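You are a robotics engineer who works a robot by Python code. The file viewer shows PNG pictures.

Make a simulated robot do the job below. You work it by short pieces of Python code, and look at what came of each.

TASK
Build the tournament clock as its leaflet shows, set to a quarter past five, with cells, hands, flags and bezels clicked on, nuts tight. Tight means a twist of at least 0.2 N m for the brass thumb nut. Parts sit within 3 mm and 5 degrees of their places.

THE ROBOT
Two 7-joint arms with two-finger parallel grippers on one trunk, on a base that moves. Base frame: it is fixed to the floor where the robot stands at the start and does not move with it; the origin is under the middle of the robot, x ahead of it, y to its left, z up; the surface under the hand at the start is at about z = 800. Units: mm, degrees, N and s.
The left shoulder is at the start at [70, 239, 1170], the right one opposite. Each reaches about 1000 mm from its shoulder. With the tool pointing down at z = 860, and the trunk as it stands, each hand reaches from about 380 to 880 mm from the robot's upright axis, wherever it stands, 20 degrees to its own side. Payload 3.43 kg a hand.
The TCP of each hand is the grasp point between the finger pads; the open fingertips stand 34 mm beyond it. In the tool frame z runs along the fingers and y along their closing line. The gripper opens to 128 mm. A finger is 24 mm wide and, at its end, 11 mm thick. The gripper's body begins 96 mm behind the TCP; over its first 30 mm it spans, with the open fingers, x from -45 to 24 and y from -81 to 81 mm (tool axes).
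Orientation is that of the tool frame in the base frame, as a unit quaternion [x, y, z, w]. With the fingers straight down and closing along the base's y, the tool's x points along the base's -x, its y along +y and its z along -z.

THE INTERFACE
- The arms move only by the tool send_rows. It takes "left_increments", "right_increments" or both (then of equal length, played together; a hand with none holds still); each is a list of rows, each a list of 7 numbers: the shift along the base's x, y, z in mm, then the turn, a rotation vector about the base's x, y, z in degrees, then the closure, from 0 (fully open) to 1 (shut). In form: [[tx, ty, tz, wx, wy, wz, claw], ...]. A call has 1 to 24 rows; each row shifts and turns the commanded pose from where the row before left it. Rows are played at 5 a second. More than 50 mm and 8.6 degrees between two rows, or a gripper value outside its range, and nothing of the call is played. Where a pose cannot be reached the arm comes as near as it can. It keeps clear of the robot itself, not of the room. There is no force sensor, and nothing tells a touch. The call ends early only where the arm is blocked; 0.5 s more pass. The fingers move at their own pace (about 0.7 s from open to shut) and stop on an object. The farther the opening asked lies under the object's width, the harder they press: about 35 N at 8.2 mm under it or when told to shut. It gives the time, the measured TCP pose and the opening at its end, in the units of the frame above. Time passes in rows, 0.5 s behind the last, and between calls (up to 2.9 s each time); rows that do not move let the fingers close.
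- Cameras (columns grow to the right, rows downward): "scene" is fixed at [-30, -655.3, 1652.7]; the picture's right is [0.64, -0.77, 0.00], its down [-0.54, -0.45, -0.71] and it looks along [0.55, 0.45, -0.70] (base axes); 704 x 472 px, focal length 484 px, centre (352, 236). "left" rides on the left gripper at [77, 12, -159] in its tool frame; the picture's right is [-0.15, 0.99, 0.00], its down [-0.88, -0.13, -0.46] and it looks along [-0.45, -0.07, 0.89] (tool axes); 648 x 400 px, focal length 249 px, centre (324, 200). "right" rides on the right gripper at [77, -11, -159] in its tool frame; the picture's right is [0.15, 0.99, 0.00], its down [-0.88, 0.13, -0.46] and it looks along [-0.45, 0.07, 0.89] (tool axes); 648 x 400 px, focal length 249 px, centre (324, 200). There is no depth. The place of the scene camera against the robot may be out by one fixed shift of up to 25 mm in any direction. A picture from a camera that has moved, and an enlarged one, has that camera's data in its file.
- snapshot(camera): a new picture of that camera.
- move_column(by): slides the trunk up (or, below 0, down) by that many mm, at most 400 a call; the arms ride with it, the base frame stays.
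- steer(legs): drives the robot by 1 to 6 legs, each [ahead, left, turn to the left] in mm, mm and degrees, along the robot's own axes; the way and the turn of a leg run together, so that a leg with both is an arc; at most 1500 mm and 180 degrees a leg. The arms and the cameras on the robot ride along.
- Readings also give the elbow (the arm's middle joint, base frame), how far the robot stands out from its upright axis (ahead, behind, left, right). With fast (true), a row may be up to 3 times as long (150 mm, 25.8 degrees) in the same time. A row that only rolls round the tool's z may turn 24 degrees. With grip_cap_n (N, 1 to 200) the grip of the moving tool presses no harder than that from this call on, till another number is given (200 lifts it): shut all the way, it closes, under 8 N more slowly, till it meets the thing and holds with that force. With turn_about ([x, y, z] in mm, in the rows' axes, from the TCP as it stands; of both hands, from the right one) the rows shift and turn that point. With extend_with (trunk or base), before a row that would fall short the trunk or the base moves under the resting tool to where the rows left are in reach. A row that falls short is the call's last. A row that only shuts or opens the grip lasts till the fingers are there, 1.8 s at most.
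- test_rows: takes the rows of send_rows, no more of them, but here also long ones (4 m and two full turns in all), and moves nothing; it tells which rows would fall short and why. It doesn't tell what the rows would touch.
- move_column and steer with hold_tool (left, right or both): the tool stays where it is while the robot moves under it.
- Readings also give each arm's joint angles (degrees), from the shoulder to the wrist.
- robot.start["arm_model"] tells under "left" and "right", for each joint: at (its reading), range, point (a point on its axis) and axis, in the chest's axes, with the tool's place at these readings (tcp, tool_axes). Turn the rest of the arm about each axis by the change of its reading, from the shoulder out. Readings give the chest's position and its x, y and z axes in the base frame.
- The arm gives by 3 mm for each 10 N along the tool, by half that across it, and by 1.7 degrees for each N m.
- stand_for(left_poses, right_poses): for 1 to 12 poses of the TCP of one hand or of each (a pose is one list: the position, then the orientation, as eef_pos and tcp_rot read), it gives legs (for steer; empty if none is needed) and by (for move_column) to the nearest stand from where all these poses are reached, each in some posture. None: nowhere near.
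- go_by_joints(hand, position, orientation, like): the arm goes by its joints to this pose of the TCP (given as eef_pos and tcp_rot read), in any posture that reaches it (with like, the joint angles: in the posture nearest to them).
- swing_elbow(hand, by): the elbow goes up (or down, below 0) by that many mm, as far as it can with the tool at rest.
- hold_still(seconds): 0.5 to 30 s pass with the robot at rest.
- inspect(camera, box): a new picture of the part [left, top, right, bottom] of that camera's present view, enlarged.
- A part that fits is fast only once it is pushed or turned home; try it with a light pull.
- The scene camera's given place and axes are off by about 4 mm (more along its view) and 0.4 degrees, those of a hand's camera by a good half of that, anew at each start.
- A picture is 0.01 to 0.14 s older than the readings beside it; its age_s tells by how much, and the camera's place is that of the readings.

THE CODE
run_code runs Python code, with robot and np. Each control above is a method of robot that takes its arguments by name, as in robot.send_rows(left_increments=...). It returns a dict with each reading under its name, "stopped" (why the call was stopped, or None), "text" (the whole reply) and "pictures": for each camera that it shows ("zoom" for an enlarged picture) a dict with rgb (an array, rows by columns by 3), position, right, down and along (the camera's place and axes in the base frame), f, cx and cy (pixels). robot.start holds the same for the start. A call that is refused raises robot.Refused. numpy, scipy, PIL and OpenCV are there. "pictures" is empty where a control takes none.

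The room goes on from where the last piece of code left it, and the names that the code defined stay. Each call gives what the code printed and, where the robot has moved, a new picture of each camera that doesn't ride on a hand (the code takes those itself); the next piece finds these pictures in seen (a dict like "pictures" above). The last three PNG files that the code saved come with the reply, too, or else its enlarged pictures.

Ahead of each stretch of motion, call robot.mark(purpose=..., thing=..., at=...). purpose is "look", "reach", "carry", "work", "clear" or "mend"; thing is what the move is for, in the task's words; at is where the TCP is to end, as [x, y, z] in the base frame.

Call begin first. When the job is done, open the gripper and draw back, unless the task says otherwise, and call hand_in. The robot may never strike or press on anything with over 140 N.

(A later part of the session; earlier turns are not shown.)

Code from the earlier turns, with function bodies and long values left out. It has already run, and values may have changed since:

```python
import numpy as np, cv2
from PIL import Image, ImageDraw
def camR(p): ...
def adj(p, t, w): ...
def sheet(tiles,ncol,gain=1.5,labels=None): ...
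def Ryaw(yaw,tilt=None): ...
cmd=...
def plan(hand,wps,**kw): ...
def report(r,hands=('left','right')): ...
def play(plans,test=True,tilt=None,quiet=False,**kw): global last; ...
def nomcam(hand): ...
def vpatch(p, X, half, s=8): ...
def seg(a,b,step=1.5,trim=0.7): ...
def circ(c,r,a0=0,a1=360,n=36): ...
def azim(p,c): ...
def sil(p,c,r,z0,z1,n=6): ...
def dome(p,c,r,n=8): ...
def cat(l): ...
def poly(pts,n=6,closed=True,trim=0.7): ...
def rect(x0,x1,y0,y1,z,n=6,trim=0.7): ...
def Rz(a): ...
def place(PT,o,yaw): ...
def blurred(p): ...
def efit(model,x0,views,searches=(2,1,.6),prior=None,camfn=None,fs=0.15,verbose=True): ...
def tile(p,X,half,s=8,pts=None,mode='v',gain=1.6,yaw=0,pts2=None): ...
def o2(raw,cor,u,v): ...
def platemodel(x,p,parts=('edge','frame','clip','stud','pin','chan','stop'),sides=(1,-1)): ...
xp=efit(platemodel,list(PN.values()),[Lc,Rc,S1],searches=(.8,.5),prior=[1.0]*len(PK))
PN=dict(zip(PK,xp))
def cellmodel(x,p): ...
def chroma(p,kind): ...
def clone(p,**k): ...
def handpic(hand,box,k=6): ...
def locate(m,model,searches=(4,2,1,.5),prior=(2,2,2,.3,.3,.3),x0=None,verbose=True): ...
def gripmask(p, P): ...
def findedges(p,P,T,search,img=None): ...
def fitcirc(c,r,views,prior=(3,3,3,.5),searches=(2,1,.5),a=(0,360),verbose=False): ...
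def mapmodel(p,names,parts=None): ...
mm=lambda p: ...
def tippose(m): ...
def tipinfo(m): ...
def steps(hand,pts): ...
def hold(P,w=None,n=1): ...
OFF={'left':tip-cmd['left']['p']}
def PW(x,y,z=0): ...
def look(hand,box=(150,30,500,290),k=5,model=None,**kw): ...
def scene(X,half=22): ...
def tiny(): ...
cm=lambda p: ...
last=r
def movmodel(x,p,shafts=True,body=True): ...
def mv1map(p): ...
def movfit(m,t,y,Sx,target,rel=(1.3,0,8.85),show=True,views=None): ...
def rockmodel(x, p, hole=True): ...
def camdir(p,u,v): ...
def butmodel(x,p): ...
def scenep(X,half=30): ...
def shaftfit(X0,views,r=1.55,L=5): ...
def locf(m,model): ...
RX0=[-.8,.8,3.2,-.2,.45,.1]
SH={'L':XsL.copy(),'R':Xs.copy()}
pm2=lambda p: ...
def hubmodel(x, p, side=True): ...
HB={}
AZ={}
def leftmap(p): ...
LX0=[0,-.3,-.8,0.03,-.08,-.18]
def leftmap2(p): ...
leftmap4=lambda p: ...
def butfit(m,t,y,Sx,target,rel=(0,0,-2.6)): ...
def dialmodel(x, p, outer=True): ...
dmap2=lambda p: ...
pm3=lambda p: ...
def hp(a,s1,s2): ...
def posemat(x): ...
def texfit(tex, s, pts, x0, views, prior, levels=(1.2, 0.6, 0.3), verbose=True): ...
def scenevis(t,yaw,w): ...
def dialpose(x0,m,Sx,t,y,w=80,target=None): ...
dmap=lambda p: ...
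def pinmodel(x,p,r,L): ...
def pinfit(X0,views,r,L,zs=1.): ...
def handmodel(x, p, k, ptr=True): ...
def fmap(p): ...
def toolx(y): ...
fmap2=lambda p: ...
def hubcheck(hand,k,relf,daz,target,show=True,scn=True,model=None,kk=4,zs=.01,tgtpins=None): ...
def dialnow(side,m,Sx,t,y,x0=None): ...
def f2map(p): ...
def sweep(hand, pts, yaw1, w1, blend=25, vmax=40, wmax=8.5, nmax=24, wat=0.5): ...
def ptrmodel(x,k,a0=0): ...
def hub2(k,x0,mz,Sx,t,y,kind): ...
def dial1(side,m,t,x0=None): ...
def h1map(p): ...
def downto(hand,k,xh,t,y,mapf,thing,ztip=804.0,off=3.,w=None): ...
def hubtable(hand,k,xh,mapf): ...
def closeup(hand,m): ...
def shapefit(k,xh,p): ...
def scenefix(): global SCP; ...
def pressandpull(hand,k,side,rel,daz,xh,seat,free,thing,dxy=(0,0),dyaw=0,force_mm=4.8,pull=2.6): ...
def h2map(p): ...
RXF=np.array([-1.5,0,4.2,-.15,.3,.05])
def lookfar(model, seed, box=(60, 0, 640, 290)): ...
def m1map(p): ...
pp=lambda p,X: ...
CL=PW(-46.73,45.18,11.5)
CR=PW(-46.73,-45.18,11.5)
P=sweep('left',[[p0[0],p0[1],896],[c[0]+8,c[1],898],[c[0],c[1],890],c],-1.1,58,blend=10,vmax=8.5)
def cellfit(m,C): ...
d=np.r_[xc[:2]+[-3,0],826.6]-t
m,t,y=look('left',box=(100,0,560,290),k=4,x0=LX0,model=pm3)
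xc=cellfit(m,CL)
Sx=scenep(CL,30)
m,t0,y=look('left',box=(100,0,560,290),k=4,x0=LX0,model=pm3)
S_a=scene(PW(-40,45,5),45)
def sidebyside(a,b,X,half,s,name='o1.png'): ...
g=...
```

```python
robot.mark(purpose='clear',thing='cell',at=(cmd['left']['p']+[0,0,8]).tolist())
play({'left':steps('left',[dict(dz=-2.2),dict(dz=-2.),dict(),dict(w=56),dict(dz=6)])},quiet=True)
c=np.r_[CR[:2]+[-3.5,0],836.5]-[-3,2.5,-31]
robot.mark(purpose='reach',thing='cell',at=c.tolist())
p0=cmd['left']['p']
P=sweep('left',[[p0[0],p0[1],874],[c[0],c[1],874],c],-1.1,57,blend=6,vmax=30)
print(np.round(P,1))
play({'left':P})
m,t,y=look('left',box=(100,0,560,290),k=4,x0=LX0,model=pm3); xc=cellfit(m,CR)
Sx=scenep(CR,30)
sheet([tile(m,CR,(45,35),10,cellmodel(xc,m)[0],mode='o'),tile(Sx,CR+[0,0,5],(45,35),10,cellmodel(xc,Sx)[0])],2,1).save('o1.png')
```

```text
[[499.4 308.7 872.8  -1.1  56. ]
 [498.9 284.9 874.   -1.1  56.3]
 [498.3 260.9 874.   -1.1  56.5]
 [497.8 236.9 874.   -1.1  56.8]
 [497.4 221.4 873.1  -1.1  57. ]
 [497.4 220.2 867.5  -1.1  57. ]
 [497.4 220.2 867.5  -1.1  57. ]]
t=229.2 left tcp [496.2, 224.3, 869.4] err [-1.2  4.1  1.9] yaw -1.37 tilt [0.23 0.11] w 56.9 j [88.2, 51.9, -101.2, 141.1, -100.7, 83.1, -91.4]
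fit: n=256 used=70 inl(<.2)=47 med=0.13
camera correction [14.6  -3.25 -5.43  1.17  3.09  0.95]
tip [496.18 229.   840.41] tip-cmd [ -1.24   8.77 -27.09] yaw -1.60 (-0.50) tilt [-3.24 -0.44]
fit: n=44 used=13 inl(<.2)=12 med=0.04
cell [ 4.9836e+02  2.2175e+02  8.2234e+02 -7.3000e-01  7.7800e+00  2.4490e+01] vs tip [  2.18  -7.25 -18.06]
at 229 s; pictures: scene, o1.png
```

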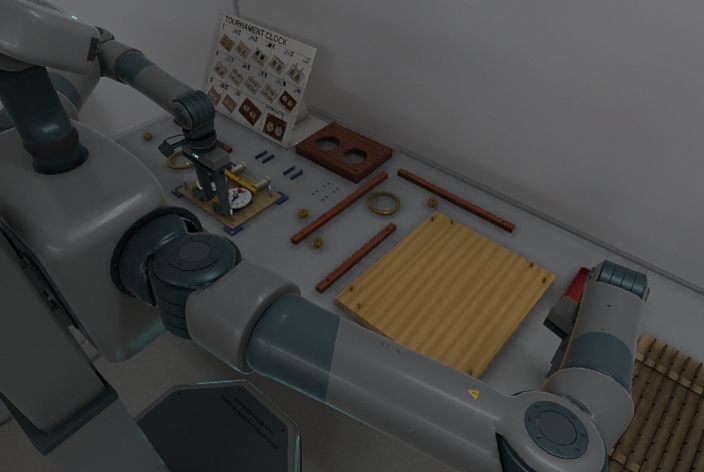

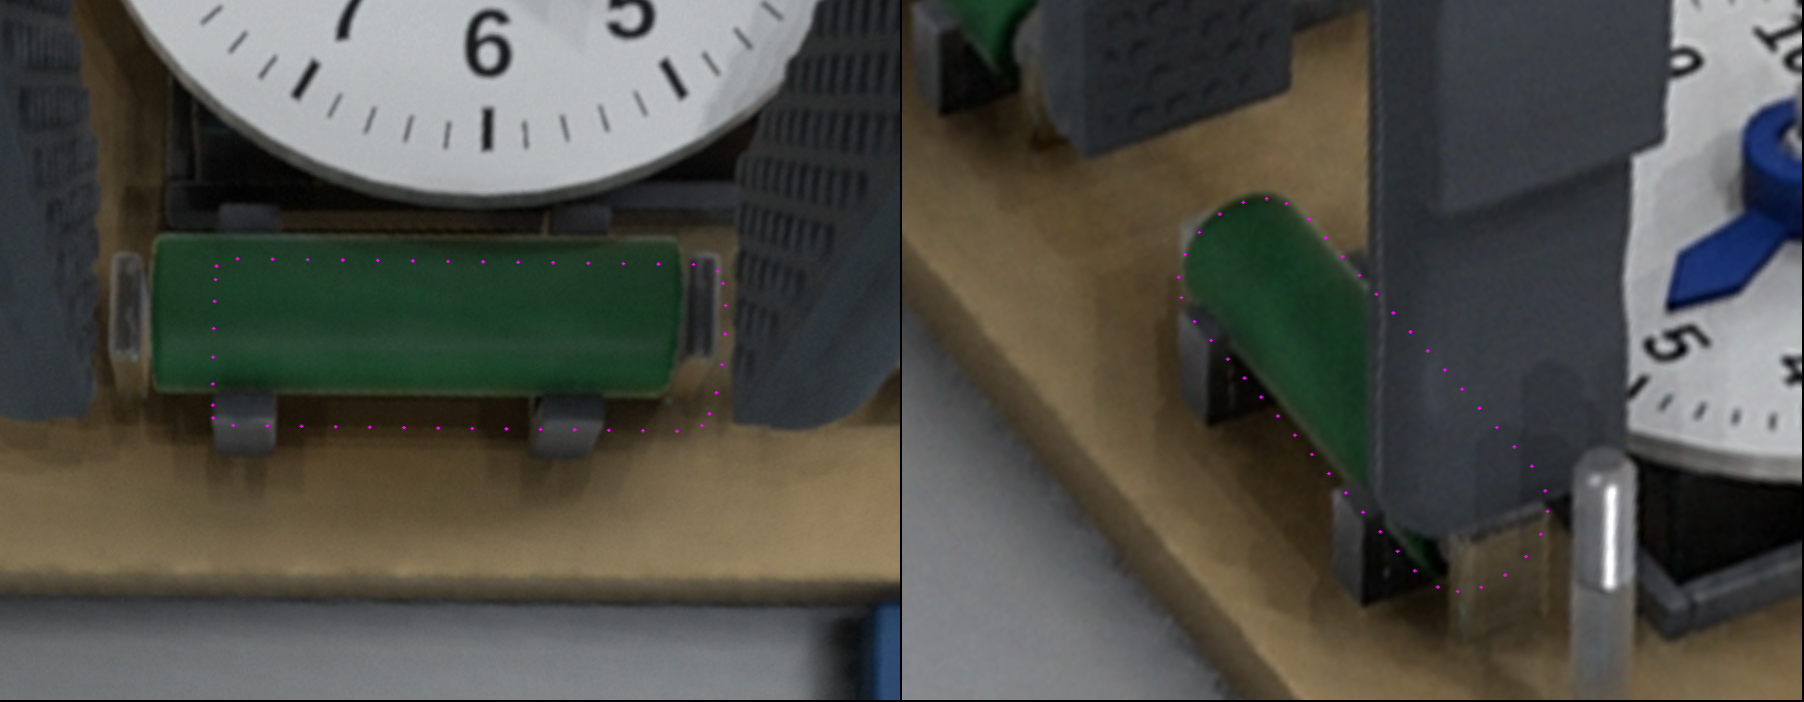

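```python
m,t,y=look('left',box=(60,0,560,290),k=4,x0=LX0,model=lambda p:platemodel(xp,p,('edge','stud','chan','clip')),searches=(2,1,.5),prior=(1,1,1,.03,.03,.05)); xc=cellfit(m,CR)
sheet([tile(m,PW(0,-40,5),(110,90),7,platemodel(xp,m,('edge','stud','chan','clip'))[0],mode='o',pts2=cellmodel(xc,m)[0])],1,1).save('o1.png')
```

```text
fit: n=352 used=115 inl(<.2)=69 med=0.15
camera correction [ 6.18  0.77 -3.54  0.03  1.48  0.76]
tip [496.44 226.29 838.74] tip-cmd [ -0.98   6.07 -28.76] yaw -1.05 (+0.05) tilt [-1.55  0.41]
fit: n=44 used=21 inl(<.2)=20 med=0.08
cell [ 4.9811e+02  2.2298e+02  8.2234e+02 -5.7000e-01  8.0600e+00  2.4760e+01] vs tip [  1.67  -3.32 -16.4 ]
at 229 s; pictures: o1.png
```

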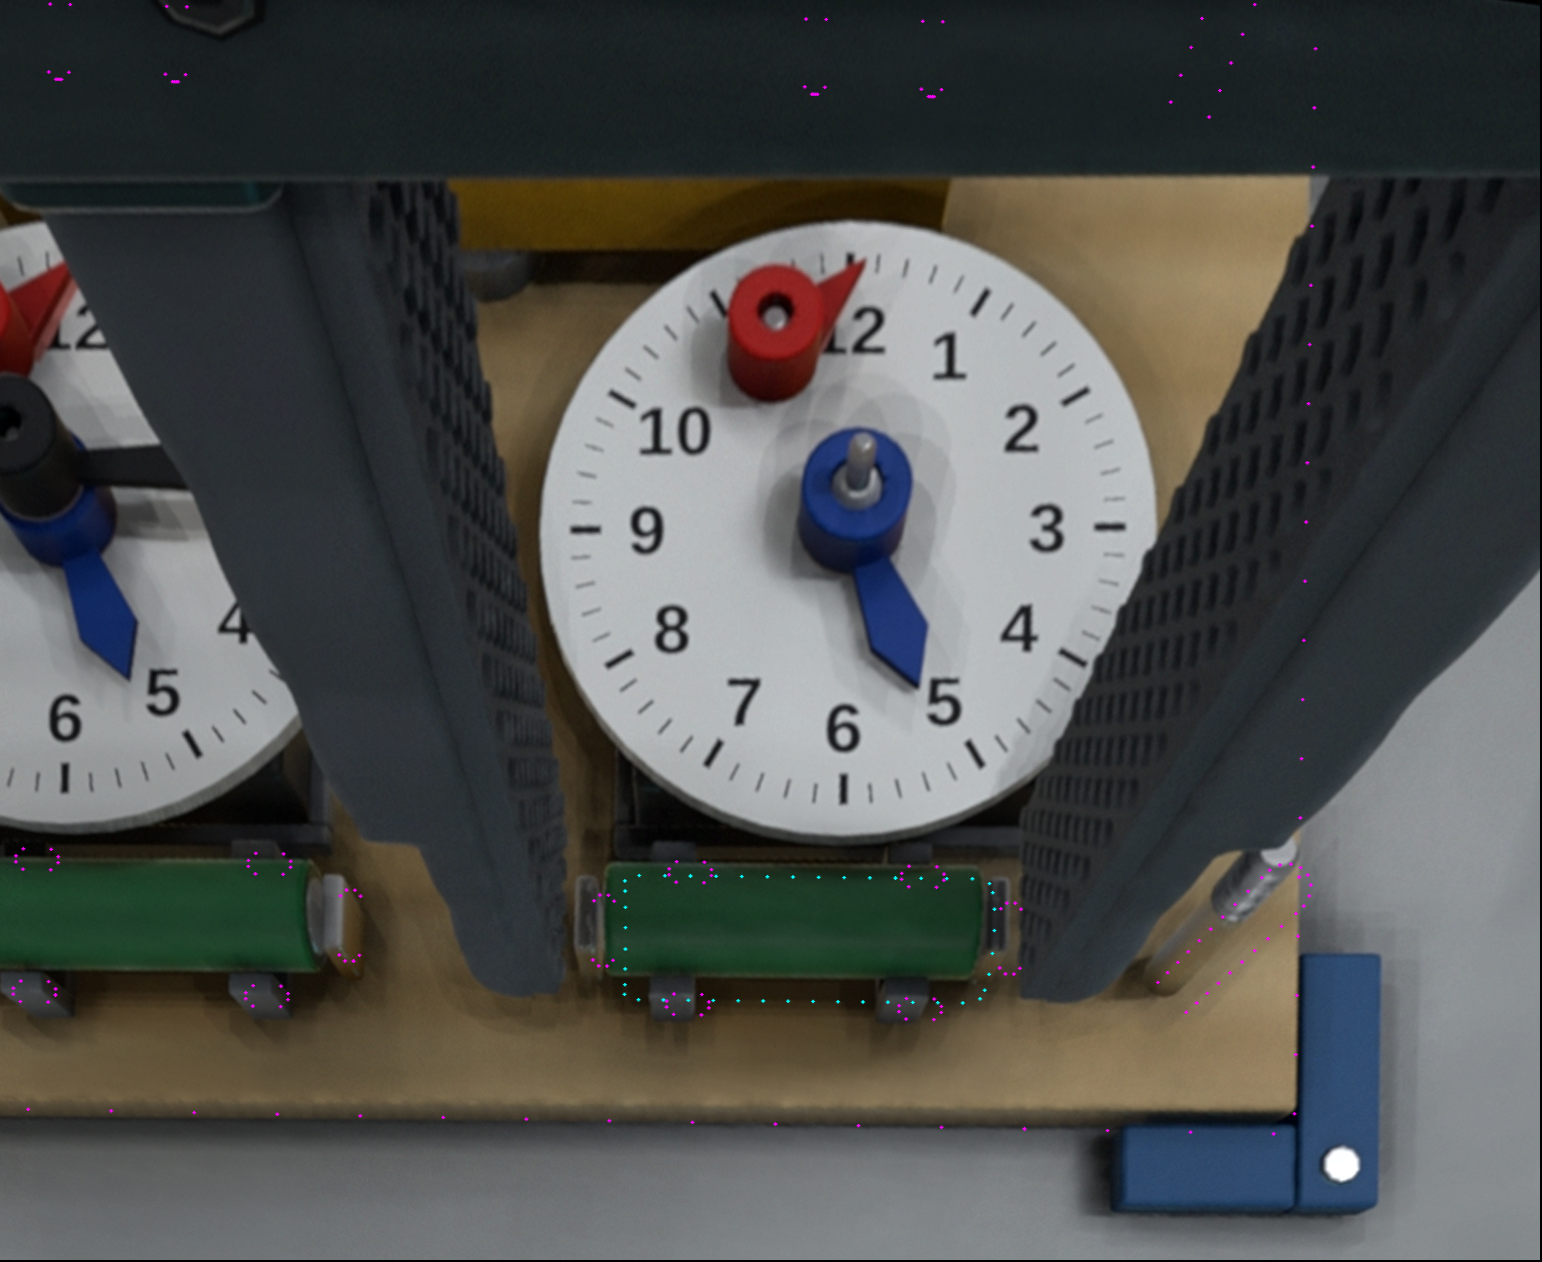

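```python
Sx=scenefix()
mm=handpic('left',(60,0,560,290),4)
mod=lambda p:cat([platemodel(xp,p,('edge','stud','clip')),cellmodel([*CR,-1.1,7.3,25],p),cellmodel([*CL,-1.1,7.3,25],p)])
for dx in (-2,0,2):
  for dy in (-2,0,2):
    x0=np.array(LX0,float); x0[:3]+=camR(mm)@np.array([dx,dy,0])
    q=locate(mm,mod,x0=x0,searches=(2,1,.5),prior=(2,2,2,.002,.002,.002),verbose=False)
    print(dx,dy,np.round(q['dx'],2),np.round(tippose(q)[0],2))
q=adj(mm,LX0[:3],LX0[3:]); tipinfo(q)
sheet([tile(q,PW(-20,-40,5),(110,60),7,mod(q)[0],mode='o')],1,1).save('o1.png')
```

```text
SCP [ 0.0294  0.0016 -0.0189]
-2 -2 [-2.74 -1.65 -2.23  0.03 -0.08 -0.18] [494.37 223.57 836.38]
-2 0 [-1.07 -2.1   0.1   0.03 -0.08 -0.18] [495.3  225.12 834.11]
-2 2 [ 2.39 -2.49 -0.64  0.03 -0.08 -0.18] [495.22 228.64 834.6 ]
0 -2 [-2.39  0.42 -1.26  0.03 -0.08 -0.18] [496.69 223.53 836.46]
0 0 [ 0.18 -0.64  2.21  0.03 -0.08 -0.18] [497.74 225.97 832.89]
0 2 [ 2.75 -0.2  -0.42  0.03 -0.08 -0.18] [497.38 228.63 835.44]
2 -2 [-2.08  1.13 -0.67  0.03 -0.08 -0.18] [497.63 223.68 836.25]
2 0 [ 0.89 -0.43  3.26  0.03 -0.08 -0.18] [498.52 226.56 832.05]
2 2 [ 2.37  0.14  0.37  0.03 -0.08 -0.18] [497.98 228.15 834.89]
tip [496.66 225.96 835.73] tip-cmd [ -0.75   5.74 -31.77] yaw -1.17 (-0.07) tilt [0.24 0.1 ]
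at 229 s; pictures: o1.png
```

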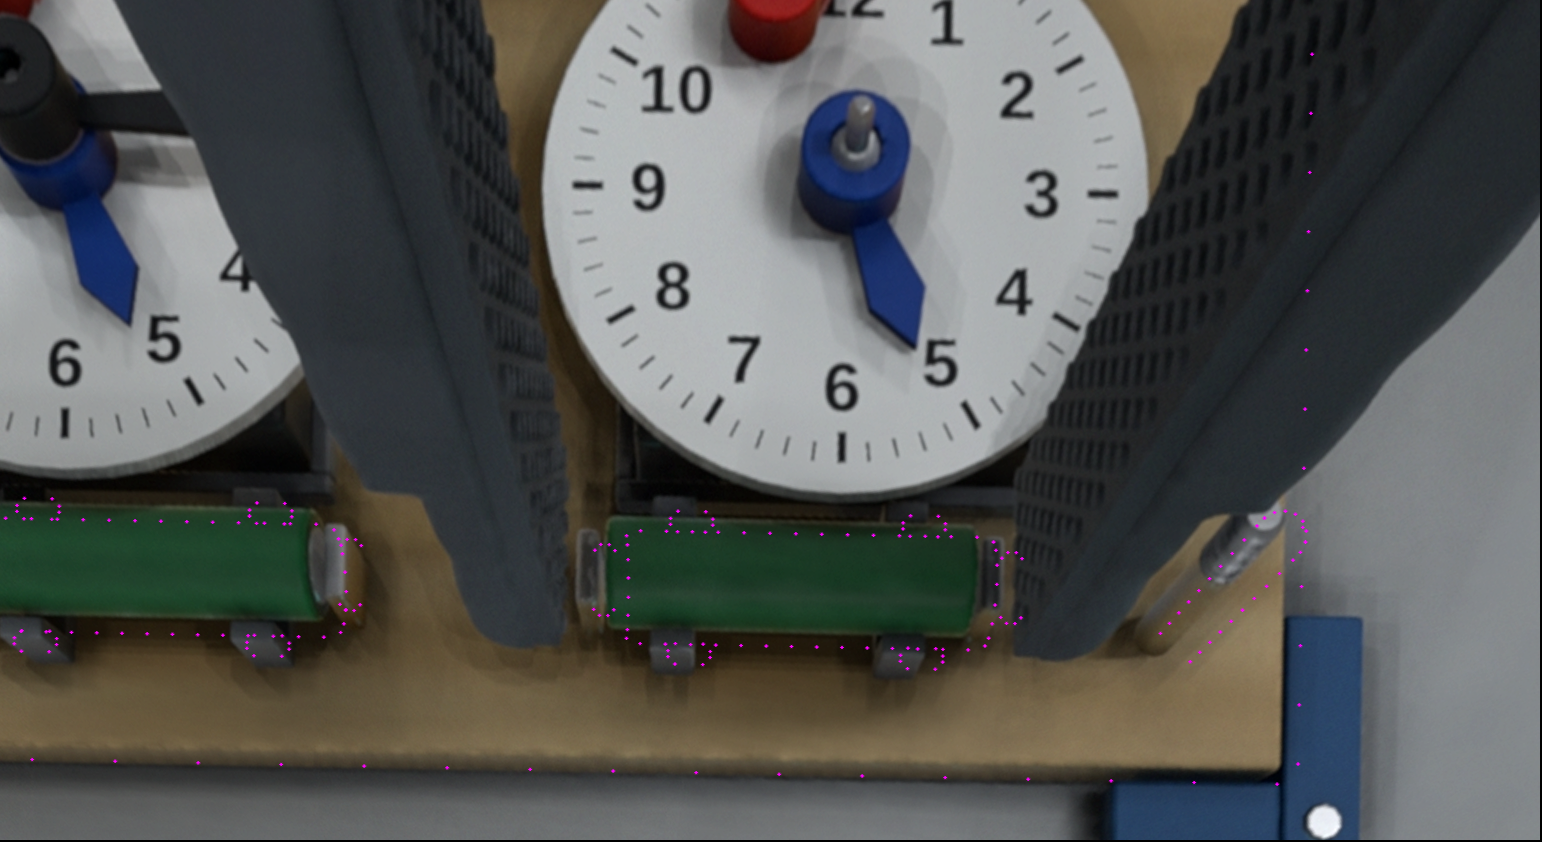

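```python
import io,contextlib,re
def scored(f):
    s=io.StringIO()
    with contextlib.redirect_stdout(s): r=f()
    g=re.findall(r'inl\(<.2\)=(\d+)',s.getvalue()); return r,(int(g[-1]) if g else 0)
def rlocate(mm,model,X0,span=2.2,prior=(2,2,2,.1,.1,.1)):
    best=None
    for dx,dy in [(0,0),(1,0),(-1,0),(0,1),(0,-1),(1,1),(1,-1),(-1,1),(-1,-1)]:
        x0=np.array(X0,float); x0[:3]+=camR(mm)@np.array([dx*span,dy*span,0])
        q,sc=scored(lambda:locate(mm,model,x0=x0,searches=(2,1,.5),prior=(2,2,2,.003,.003,.003)))
        if best is None or sc>best[1]: best=(q,sc)
    return locate(mm,model,x0=best[0]['dx'],searches=(1,.5,.4),prior=prior)
def rlook(hand,model,box=(60,0,580,290),k=4,**kw):
    mm=handpic(hand,box,k); m=rlocate(mm,model,LX0 if hand=='left' else RX0,**kw); t,y=tipinfo(m); OFF[hand]=t-cmd[hand]['p']; return m,t,y
cmod=lambda p:platemodel(xp,p,('edge','stud','clip','chan'))
m,t,y=rlook('left',mod); xc=cellfit(m,CR)
sheet([tile(m,PW(-20,-40,5),(110,60),7,mod(m)[0],mode='o')],1,1).save('o1.png')
```

```text
fit: n=376 used=234 inl(<.2)=160 med=0.12
camera correction [-2.61 -1.8  -2.3   0.07 -0.05 -0.18]
tip [494.35 223.61 836.42] tip-cmd [ -3.07   3.38 -31.08] yaw -1.18 (-0.08) tilt [0.21 0.07]
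fit: n=44 used=43 inl(<.2)=40 med=0.04
cell [497.8  223.23 822.34  -1.25   7.32  25.37] vs tip [  3.45  -0.38 -14.08]
at 229 s; pictures: o1.png
```

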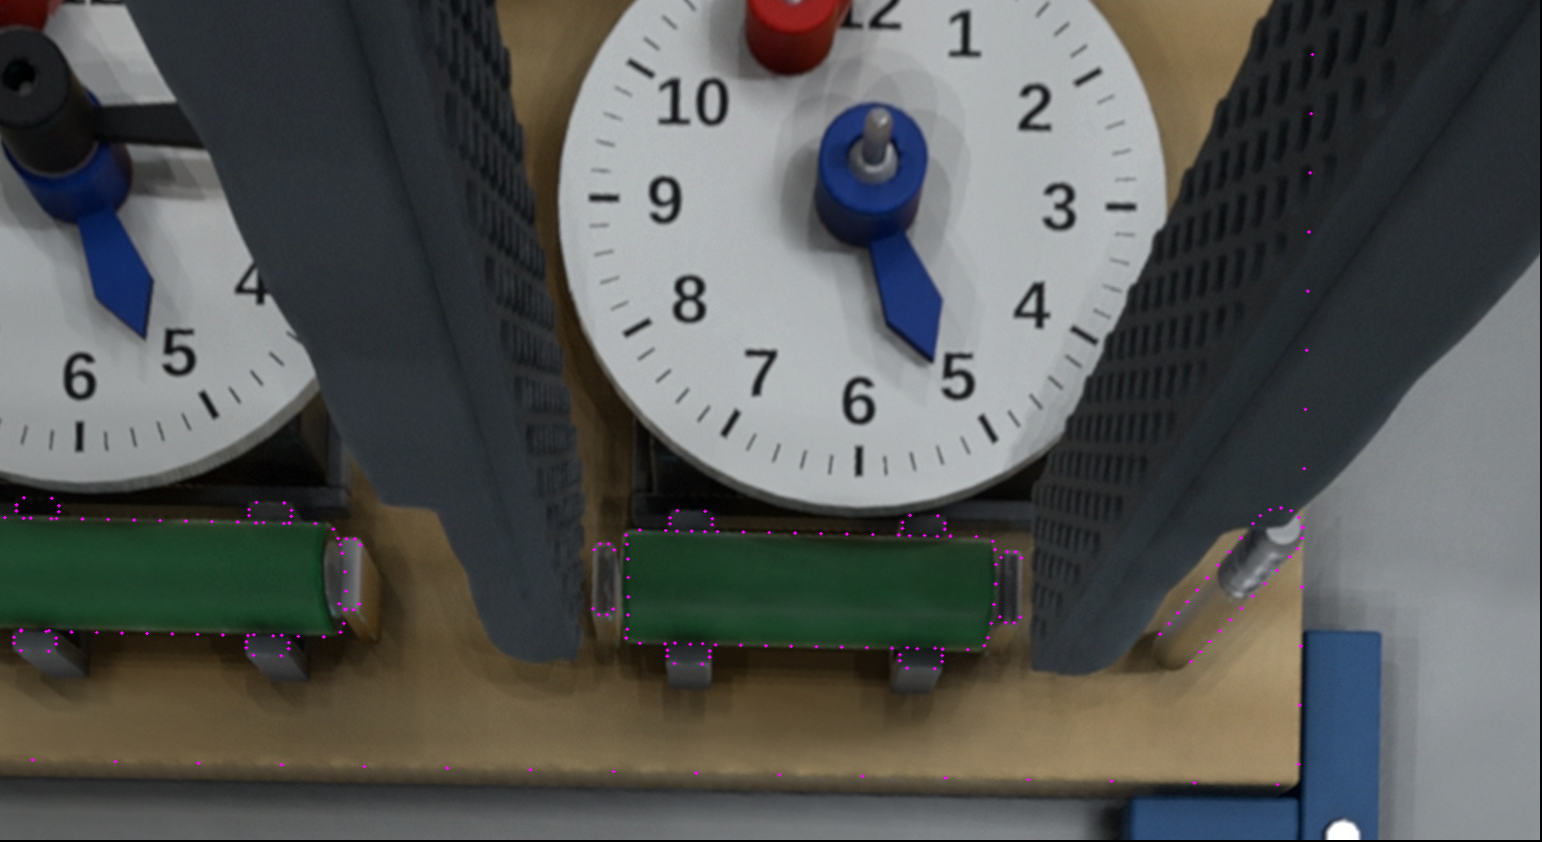

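```python
d=np.r_[xc[:2]+[-3.5,0],826.2]-t
robot.mark(purpose='reach',thing='cell',at=(cmd['left']['p']+d).tolist())
play({'left':steps('left',[dict(dx=d[0],dy=d[1],dz=d[2]*.45),dict(dz=d[2]*.4),dict(dz=d[2]*.15)])})
m,t,y=rlook('left',mod); xc=cellfit(m,CR)
if abs(t[2]-826.2)<1.6 and abs(xc[1]-t[1])<2:
    play({'left':steps('left',[dict(dz=826.1-t[2],dy=xc[1]-t[1]),dict(w=0),dict()])},grip_cap_n=16)
    S_a=scene(PW(-40,-25,5),45)
    if 46<last['left_gripper_width']<52:
        robot.mark(purpose='work',thing='cell',at=(cmd['left']['p']+[0,0,3.6]).tolist())
        play({'left':steps('left',[dict(dz=2),dict(dz=1.6),dict()])})
        S_b=scene(PW(-40,-25,5),45)
        Image.fromarray(np.clip(np.dstack([g(S_a),g(S_b),g(S_b)])*2.0,0,255).astype(np.uint8)).resize((1512,1080)).save('o1.png')
```

```text
t=230.1 left tcp [495.6, 222.6, 859.5] err [-1.8  2.8  2.2] yaw -1.37 tilt [0.12 0.11] w 56.9 j [87.0, 51.8, -101.7, 140.8, -102.3, 82.7, -91.4]
fit: n=376 used=229 inl(<.2)=151 med=0.13
camera correction [-1.13 -1.58 -0.71  0.03 -0.06 -0.05]
tip [494.23 223.09 826.79] tip-cmd [ -3.13   3.25 -30.49] yaw -1.18 (-0.08) tilt [0.2  0.09]
fit: n=44 used=37 inl(<.2)=36 med=0.03
cell [497.79 223.21 822.34  -1.37   7.32  25.47] vs tip [ 3.56  0.12 -4.44]
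t=231.1 left tcp [495.6, 222.7, 857.7] err [-1.8  2.7  1.1] yaw -1.37 tilt [0.12 0.11] w 49.4 j [86.8, 51.7, -101.7, 140.7, -102.3, 82.6, -91.5]
t=231.9 left tcp [496.3, 221.9, 860.0] err [-1.1  1.9 -0.2] yaw -1.37 tilt [0.12 0.23] w 49.3 j [87.0, 51.7, -101.6, 140.7, -101.9, 82.7, -91.5]
at 232 s; pictures: scene, o1.png
```

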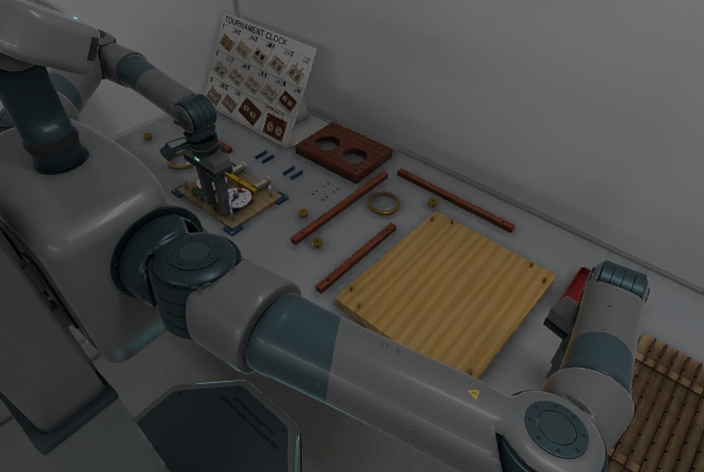

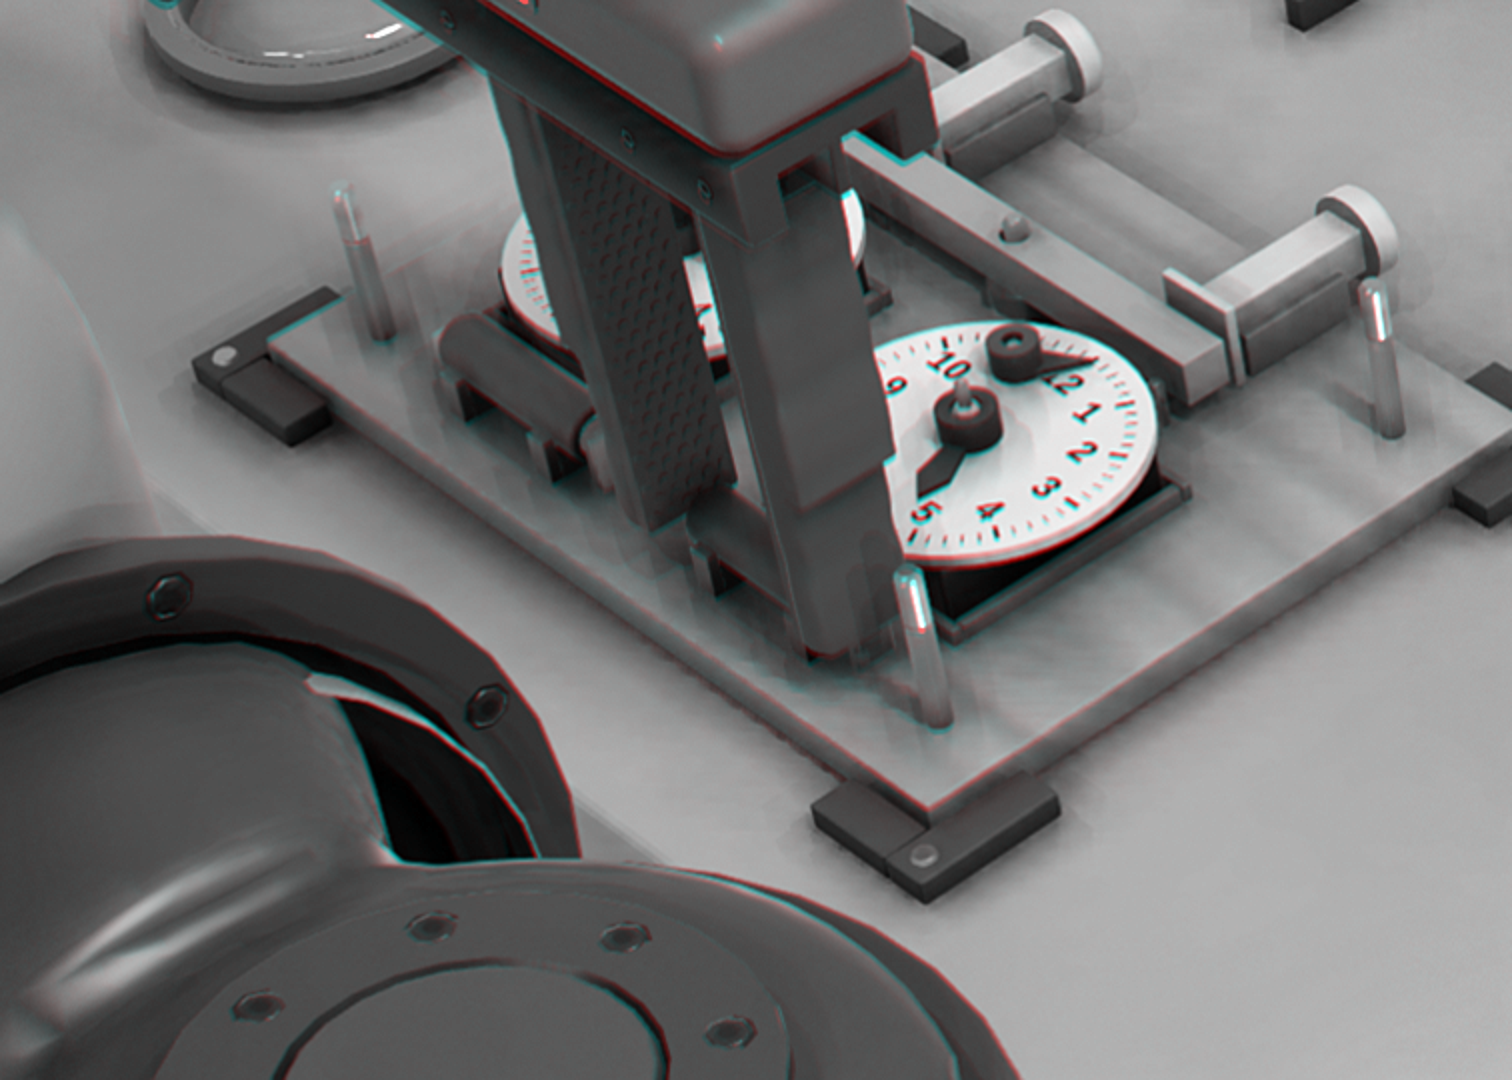

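```python
robot.mark(purpose='clear',thing='cell',at=[560,500,915])
play({'left':steps('left',[dict(dz=-2.),dict(dz=-1.8),dict(),dict(w=57),dict(dz=8)])},quiet=True)
p0=cmd['left']['p']
P=sweep('left',[[p0[0],p0[1],915],[520,360,920],[560,500,915]],0,44,blend=18,vmax=40)
print(np.round(P,1))
play({'left':P})
Sx=scenefix()
xr=efit(lambda x,p:hubmodel([x[0],x[1],x[2],6.95,3.25,8],p),[545.5,215.3,PN['oz']+29.0],[scenep(SH['R'],22)],searches=(1.5,.8,.4),prior=[3,3,.01]); print('R hub',np.round(xr,2))
xl=efit(lambda x,p:hubmodel([x[0],x[1],x[2],5.8,1.92,9],p),[548.8,318.8,PN['oz']+38.3],[scenep(SH['L'],22)],searches=(1.5,.8,.4),prior=[3,3,.01]); print('L hub',np.round(xl,2))
m,t,y=lookfar(lambda p:hubmodel(HB['m2'],p),('m','m2'))
mz=closeup('right',m); xh2=efit(lambda x,p:handmodel(x,p,'m'),np.r_[HB['m2'][:3],AZ['m2']],[mz],searches=(1.2,.6,.4),prior=[3,3,.01,5]); print(np.round(xh2,2),HB['m2'],'sh',lookfar.sh,'in tool',np.round((xh2[:3]-t)@tippose(m)[1],2))
sheet([tile(mz,xh2[:3]-[8,0,5],(28,24),10,handmodel(xh2,mz,'m')[0],mode='o',gain=1.8),tile(Sx,PW(0,0,20),(90,48),5)],2,1).save('o1.png')
```

```text
[[ 4.974e+02  2.200e+02  8.823e+02 -1.000e+00  5.700e+01]
 [ 4.995e+02  2.333e+02  9.151e+02 -9.000e-01  5.580e+01]
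 [ 5.059e+02  2.725e+02  9.169e+02 -8.000e-01  5.210e+01]
 [ 5.122e+02  3.117e+02  9.183e+02 -6.000e-01  4.850e+01]
 [ 5.186e+02  3.508e+02  9.196e+02 -5.000e-01  4.490e+01]
 [ 5.284e+02  3.893e+02  9.190e+02 -4.000e-01  4.400e+01]
 [ 5.393e+02  4.275e+02  9.176e+02 -2.000e-01  4.400e+01]
 [ 5.502e+02  4.657e+02  9.162e+02 -1.000e-01  4.400e+01]
 [ 5.573e+02  4.905e+02  9.153e+02 -0.000e+00  4.400e+01]
 [ 5.600e+02  5.000e+02  9.150e+02  0.000e+00  4.400e+01]
 [ 5.600e+02  5.000e+02  9.150e+02  0.000e+00  4.400e+01]]
t=236.3 left tcp [558.3, 503.8, 915.2] err [-1.7  3.8  0.2] yaw -0.11 tilt [-0.11  0.  ] w 44.2 j [93.0, 83.0, -95.8, 116.2, -91.0, 87.1, -147.0]
SCP [ 0.0267  0.0101 -0.0182]
fit: n=48 used=48 inl(<.2)=35 med=0.06
R hub [545.94 215.5  839.84]
fit: n=48 used=48 inl(<.2)=37 med=0.08
L hub [549.47 319.5  849.14]
fit: n=48 used=48 inl(<.2)=35 med=0.07
camera correction [-0.74  0.3  11.86 -0.15  0.3   0.05]
tip [ 584.27 -649.18  817.22] tip-cmd [ -2.63  -5.82 -38.28] yaw 167.10 (+0.02) tilt [-0.1   0.17]
fit: n=74 used=70 inl(<.2)=55 med=0.07
[ 590.66 -647.63  810.4   167.06] [ 590.62344796 -647.6339401   810.40000028    5.80003454    1.92000787
    9.2       ] sh [1.37576929 0.66674838 0.00184358] in tool [ 5.9  -2.95  6.8 ]
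at 236 s; pictures: scene, o1.png
```

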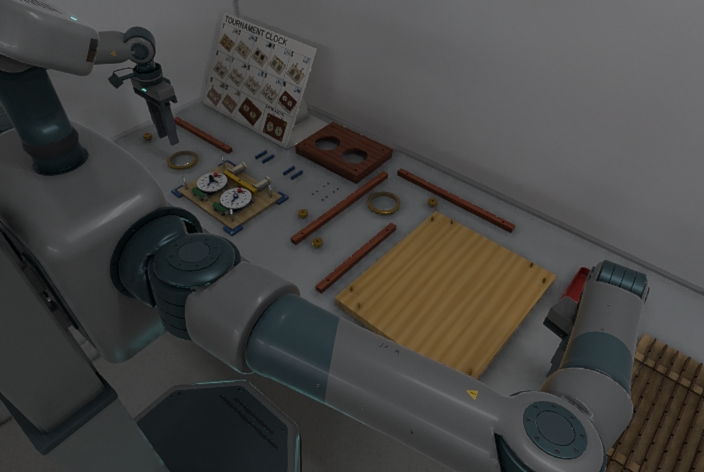

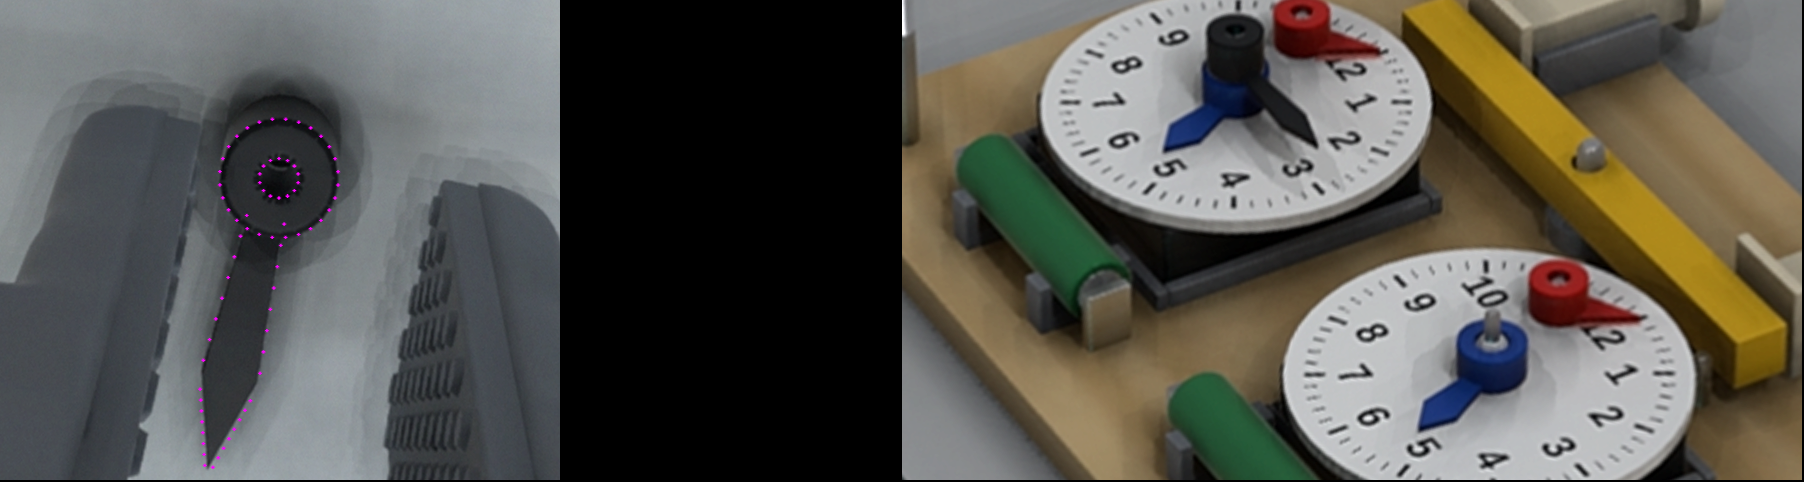

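```python
SH['R'][:2]=[545.85,215.4]
def farhub():
    m=handpic('right',(200,60,450,280),4); ma=adj(m,RXF[:3],RXF[3:]); mz=closeup('right',ma); t,y=tipinfo(ma)
    x=efit(lambda x,p:handmodel(x,p,'m'),np.r_[HB['m2'][:3]+lookfar.sh,AZ['m2']],[mz],searches=(3,1.5,.8,.5),prior=[5,5,.01,5]); lookfar.sh=x[:3]-HB['m2'][:3]
    rel=(x[:3]-t)@tippose(ma)[1]; print('hub',np.round(x,2),'in tool',np.round(rel,2),'az-yaw',round(x[3]-y,2))
    sheet([tile(mz,x[:3]-[8,0,5],(28,24),12,handmodel(x,mz,'m')[0],mode='o',gain=1.8)],1,1).save('o1.png')
    return ma,t,y,x,rel
ma,t,y,x2,rel=farhub()
gt=np.r_[x2[:2],804.]-3*toolx(y); d=gt-t; print(d)
robot.mark(purpose='reach',thing='minute hand',at=(cmd['right']['p']+d).tolist())
play({'right':steps('right',[dict(dx=d[0],dy=d[1],dz=-6,w=20),dict(dz=-4.5),dict(dz=-2)])})
ma,t,y,x2,rel=farhub()
```

```text
tip [ 588.09 -648.72  823.89] tip-cmd [  1.19  -5.35 -31.61] yaw 167.10 (+0.02) tilt [-0.1   0.17]
fit: n=74 used=72 inl(<.2)=55 med=0.11
hub [ 592.   -646.97  810.4   166.87] in tool [ 3.45 -2.61 13.47] az-yaw -0.24
[  0.9846592    2.42112317 -19.88852045]
t=238.3 right tcp [588.5, -644.3, 843.9] err [ 0.6 -3.4  0.9] yaw 167.14 tilt [ 0.11 -0.01] w 19.6 j [82.2, 83.0, -94.4, 91.4, -91.1, 77.7, 21.2]
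tip [ 588.72 -645.23  812.01] tip-cmd [  0.83  -4.29 -30.99] yaw 167.24 (+0.15) tilt [ 0.07 -0.05]
fit: n=74 used=72 inl(<.2)=50 med=0.09
hub [ 592.7  -647.08  810.4   166.79] in tool [4.29 0.93 1.61] az-yaw -0.44
at 238 s; pictures: scene, o1.png
```

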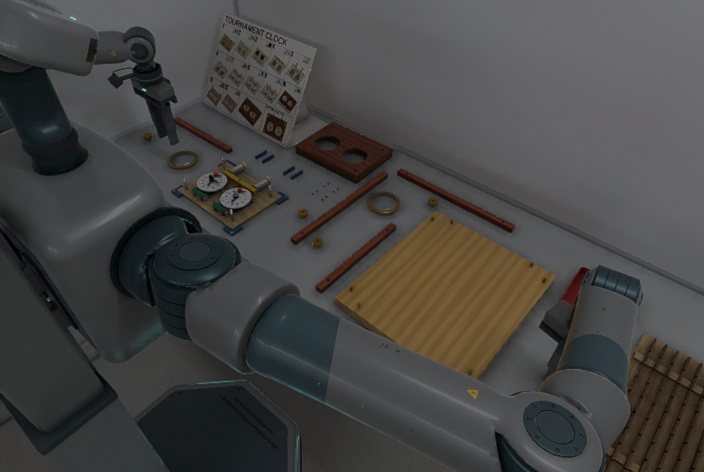

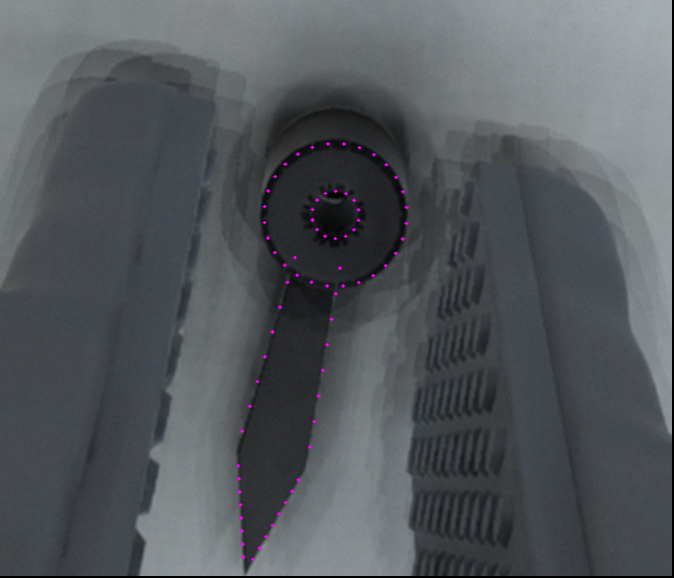

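```python
gt=np.r_[x2[:2],804.2]-3*toolx(y); d=gt-t; print(d)
play({'right':steps('right',[dict(dx=d[0],dy=d[1],dz=d[2]*.5,dyaw=-.3),dict(dz=d[2]*.35),dict(dz=d[2]*.15)])})
ma,t,y,x2,rel=farhub()
```

```text
[ 1.05227997 -1.191335   -7.80949225]
t=239.2 right tcp [588.8, -645.8, 835.1] err [-0.1 -3.7 -0.1] yaw 167.14 tilt [0.37 0.19] w 20.1 j [81.4, 82.5, -94.7, 90.3, -90.9, 76.7, 20.7]
tip [ 589.32 -646.24  802.74] tip-cmd [  0.38  -4.11 -32.45] yaw 167.20 (+0.41) tilt [0.14 0.19]
fit: n=74 used=72 inl(<.2)=55 med=0.09
hub [ 591.82 -646.58  810.4   166.93] in tool [ 2.48 -0.24 -7.67] az-yaw -0.27
at 239 s; pictures: scene, o1.png
```

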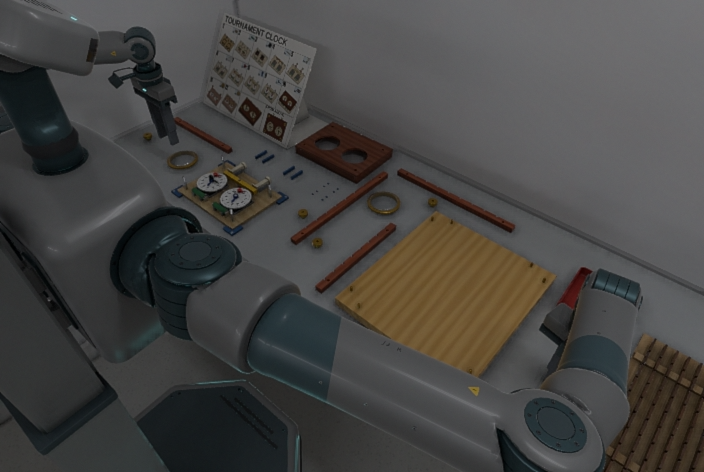

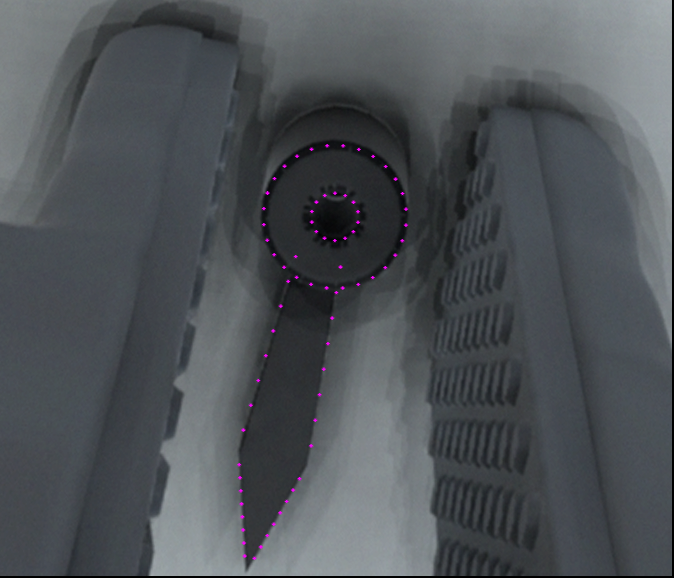

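```python
play({'right':steps('right',[dict(w=0),dict()])},grip_cap_n=16)
ma,t,y,x2,rel=farhub()
# put the hub 6.7 mm over the tip (mean of the readings), along the ray
tc=(np.array(ma['position'])-t)@tippose(ma)[1]; rel2=tc+(rel-tc)*(-6.7-tc[2])/(rel[2]-tc[2]); daz2=x2[3]-y; print(rel2,daz2)
```

```text
t=240.4 right tcp [588.8, -645.8, 835.1] err [-0.1 -3.7 -0.1] yaw 167.03 tilt [0.13 0.1 ] w 11.1 j [81.3, 82.5, -94.7, 90.4, -91.1, 76.7, 21.1]
tip [ 589.26 -646.36  802.72] tip-cmd [  0.32  -4.23 -32.47] yaw 166.98 (+0.20) tilt [0.02 0.19]
fit: n=74 used=73 inl(<.2)=50 med=0.12
hub [ 591.57 -647.15  810.4   166.47] in tool [ 2.41  0.25 -7.69] az-yaw -0.51
[ 2.01210602  0.31640221 -6.7       ] -0.50710075648459
at 240 s; pictures: scene, o1.png
```

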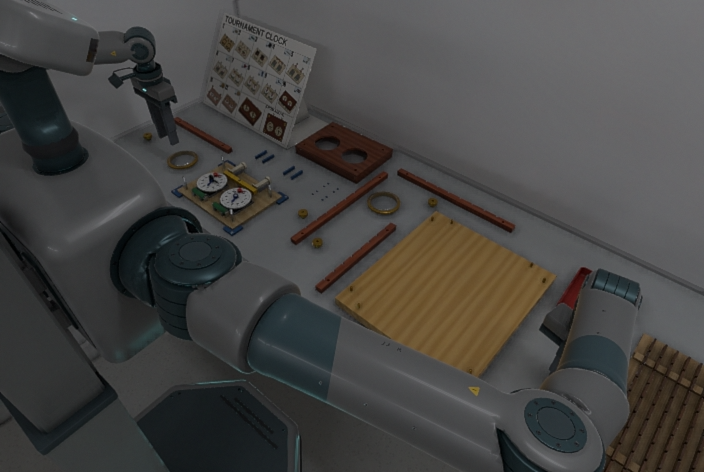

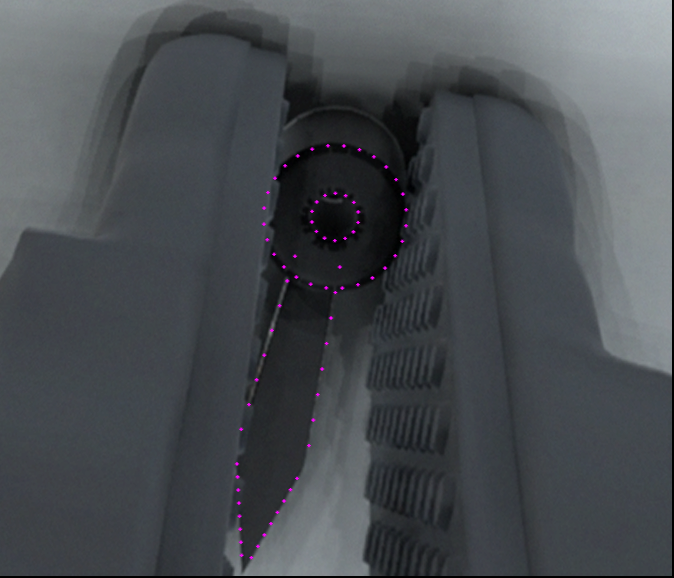

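```python
yw=-91.15-daz2
tip=np.r_[SH['R'][:2]-(Ryaw(yw).as_matrix()@rel2)[:2],859.]
c=tip-[2,-3.0,-32]
robot.mark(purpose='carry',thing='minute hand',at=c.tolist())
p0=cmd['right']['p']
P=sweep('right',[[p0[0],p0[1],890],[p0[0]-3,p0[1]+50,915],[c[0],c[1]-40,915],[c[0],c[1],905],c],yw,0,vmax=46)
print(len(P),yw,c)
r=play({'right':P})
m,t,y,xh=hubcheck('right','m',rel2,daz2,SH['R'],scn=False); d0=dial1('R',m,t)
```

```text
23 -90.64289924351542 [543.51104092 216.39157083 891.        ]
t=245.7 right tcp [547.1, 216.3, 890.4] err [ 3.6 -0.1 -0.6] yaw -90.49 tilt [0.   0.16] w 11.1 j [86.3, -11.5, -92.6, 91.0, -93.9, 88.2, 13.1]
fit: n=256 used=133 inl(<.2)=113 med=0.06
camera correction [-2.51 -0.92  4.22 -0.37  0.47  0.06]
tip [545.06 216.45 859.58] tip-cmd [  1.55   0.05 -31.42] yaw -90.69 (-0.04) tilt [ 0.04 -0.04]
hub [545.45 218.16 866.29 -91.41] in tool [ 1.72  0.37 -6.7 ] az-yaw -0.72 vs pin [-0.4   2.76 20.41] bottom over plate 46.44
dial R [ 5.4569e+02  2.1577e+02  8.3149e+02 -8.8000e-01  4.0000e-02  1.5000e-01] top over plate 20.65 vs tip [  0.63  -0.68 -28.09]
at 246 s; pictures: scene, o1.png
```

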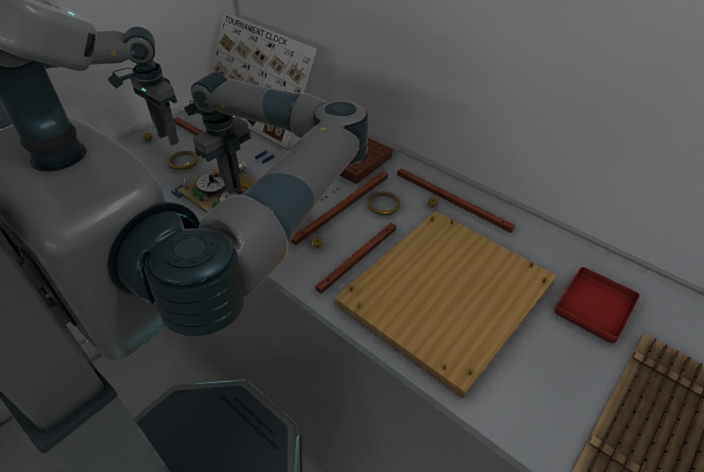

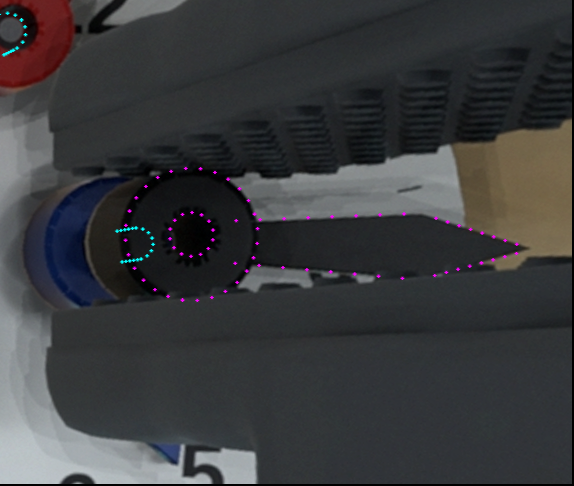

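```python
SH['R'][:2]=[545.75,215.7]
d=SH['R'][:2]-xh[:2]
robot.mark(purpose='carry',thing='minute hand',at=(cmd['right']['p']+[d[0],d[1],-17]).tolist())
play({'right':steps('right',[dict(dx=d[0],dy=d[1],dz=-3.5,dyaw=0.5),dict(dz=-2.5),dict(dz=-1.)])})
m,t,y,xh=hubcheck('right','m',rel2,daz2,SH['R'],scn=True); d0=dial1('R',m,t)
```

```text
t=247.4 right tcp [546.5, 211.7, 884.3] err [ 2.7 -2.2  0.3] yaw -90.24 tilt [-0.08  0.08] w 11.1 j [85.7, -11.0, -93.2, 91.6, -94.5, 87.7, 13.0]
fit: n=256 used=133 inl(<.2)=116 med=0.06
camera correction [-2.07  0.15  4.43 -0.2   0.37  0.1 ]
tip [544.58 212.53 851.82] tip-cmd [  0.77  -1.4  -32.18] yaw -90.37 (-0.22) tilt [ 0.01 -0.02]
hub [544.88 214.67 858.52 -90.83] in tool [ 2.13  0.28 -6.7 ] az-yaw -0.46 vs pin [-0.87 -1.03 12.64] bottom over plate 38.67
dial R [ 5.4566e+02  2.1580e+02  8.3158e+02 -8.5000e-01  2.0000e-02  7.0000e-02] top over plate 20.74 vs tip [  1.08   3.27 -20.24]
at 247 s; pictures: scene, o1.png
```

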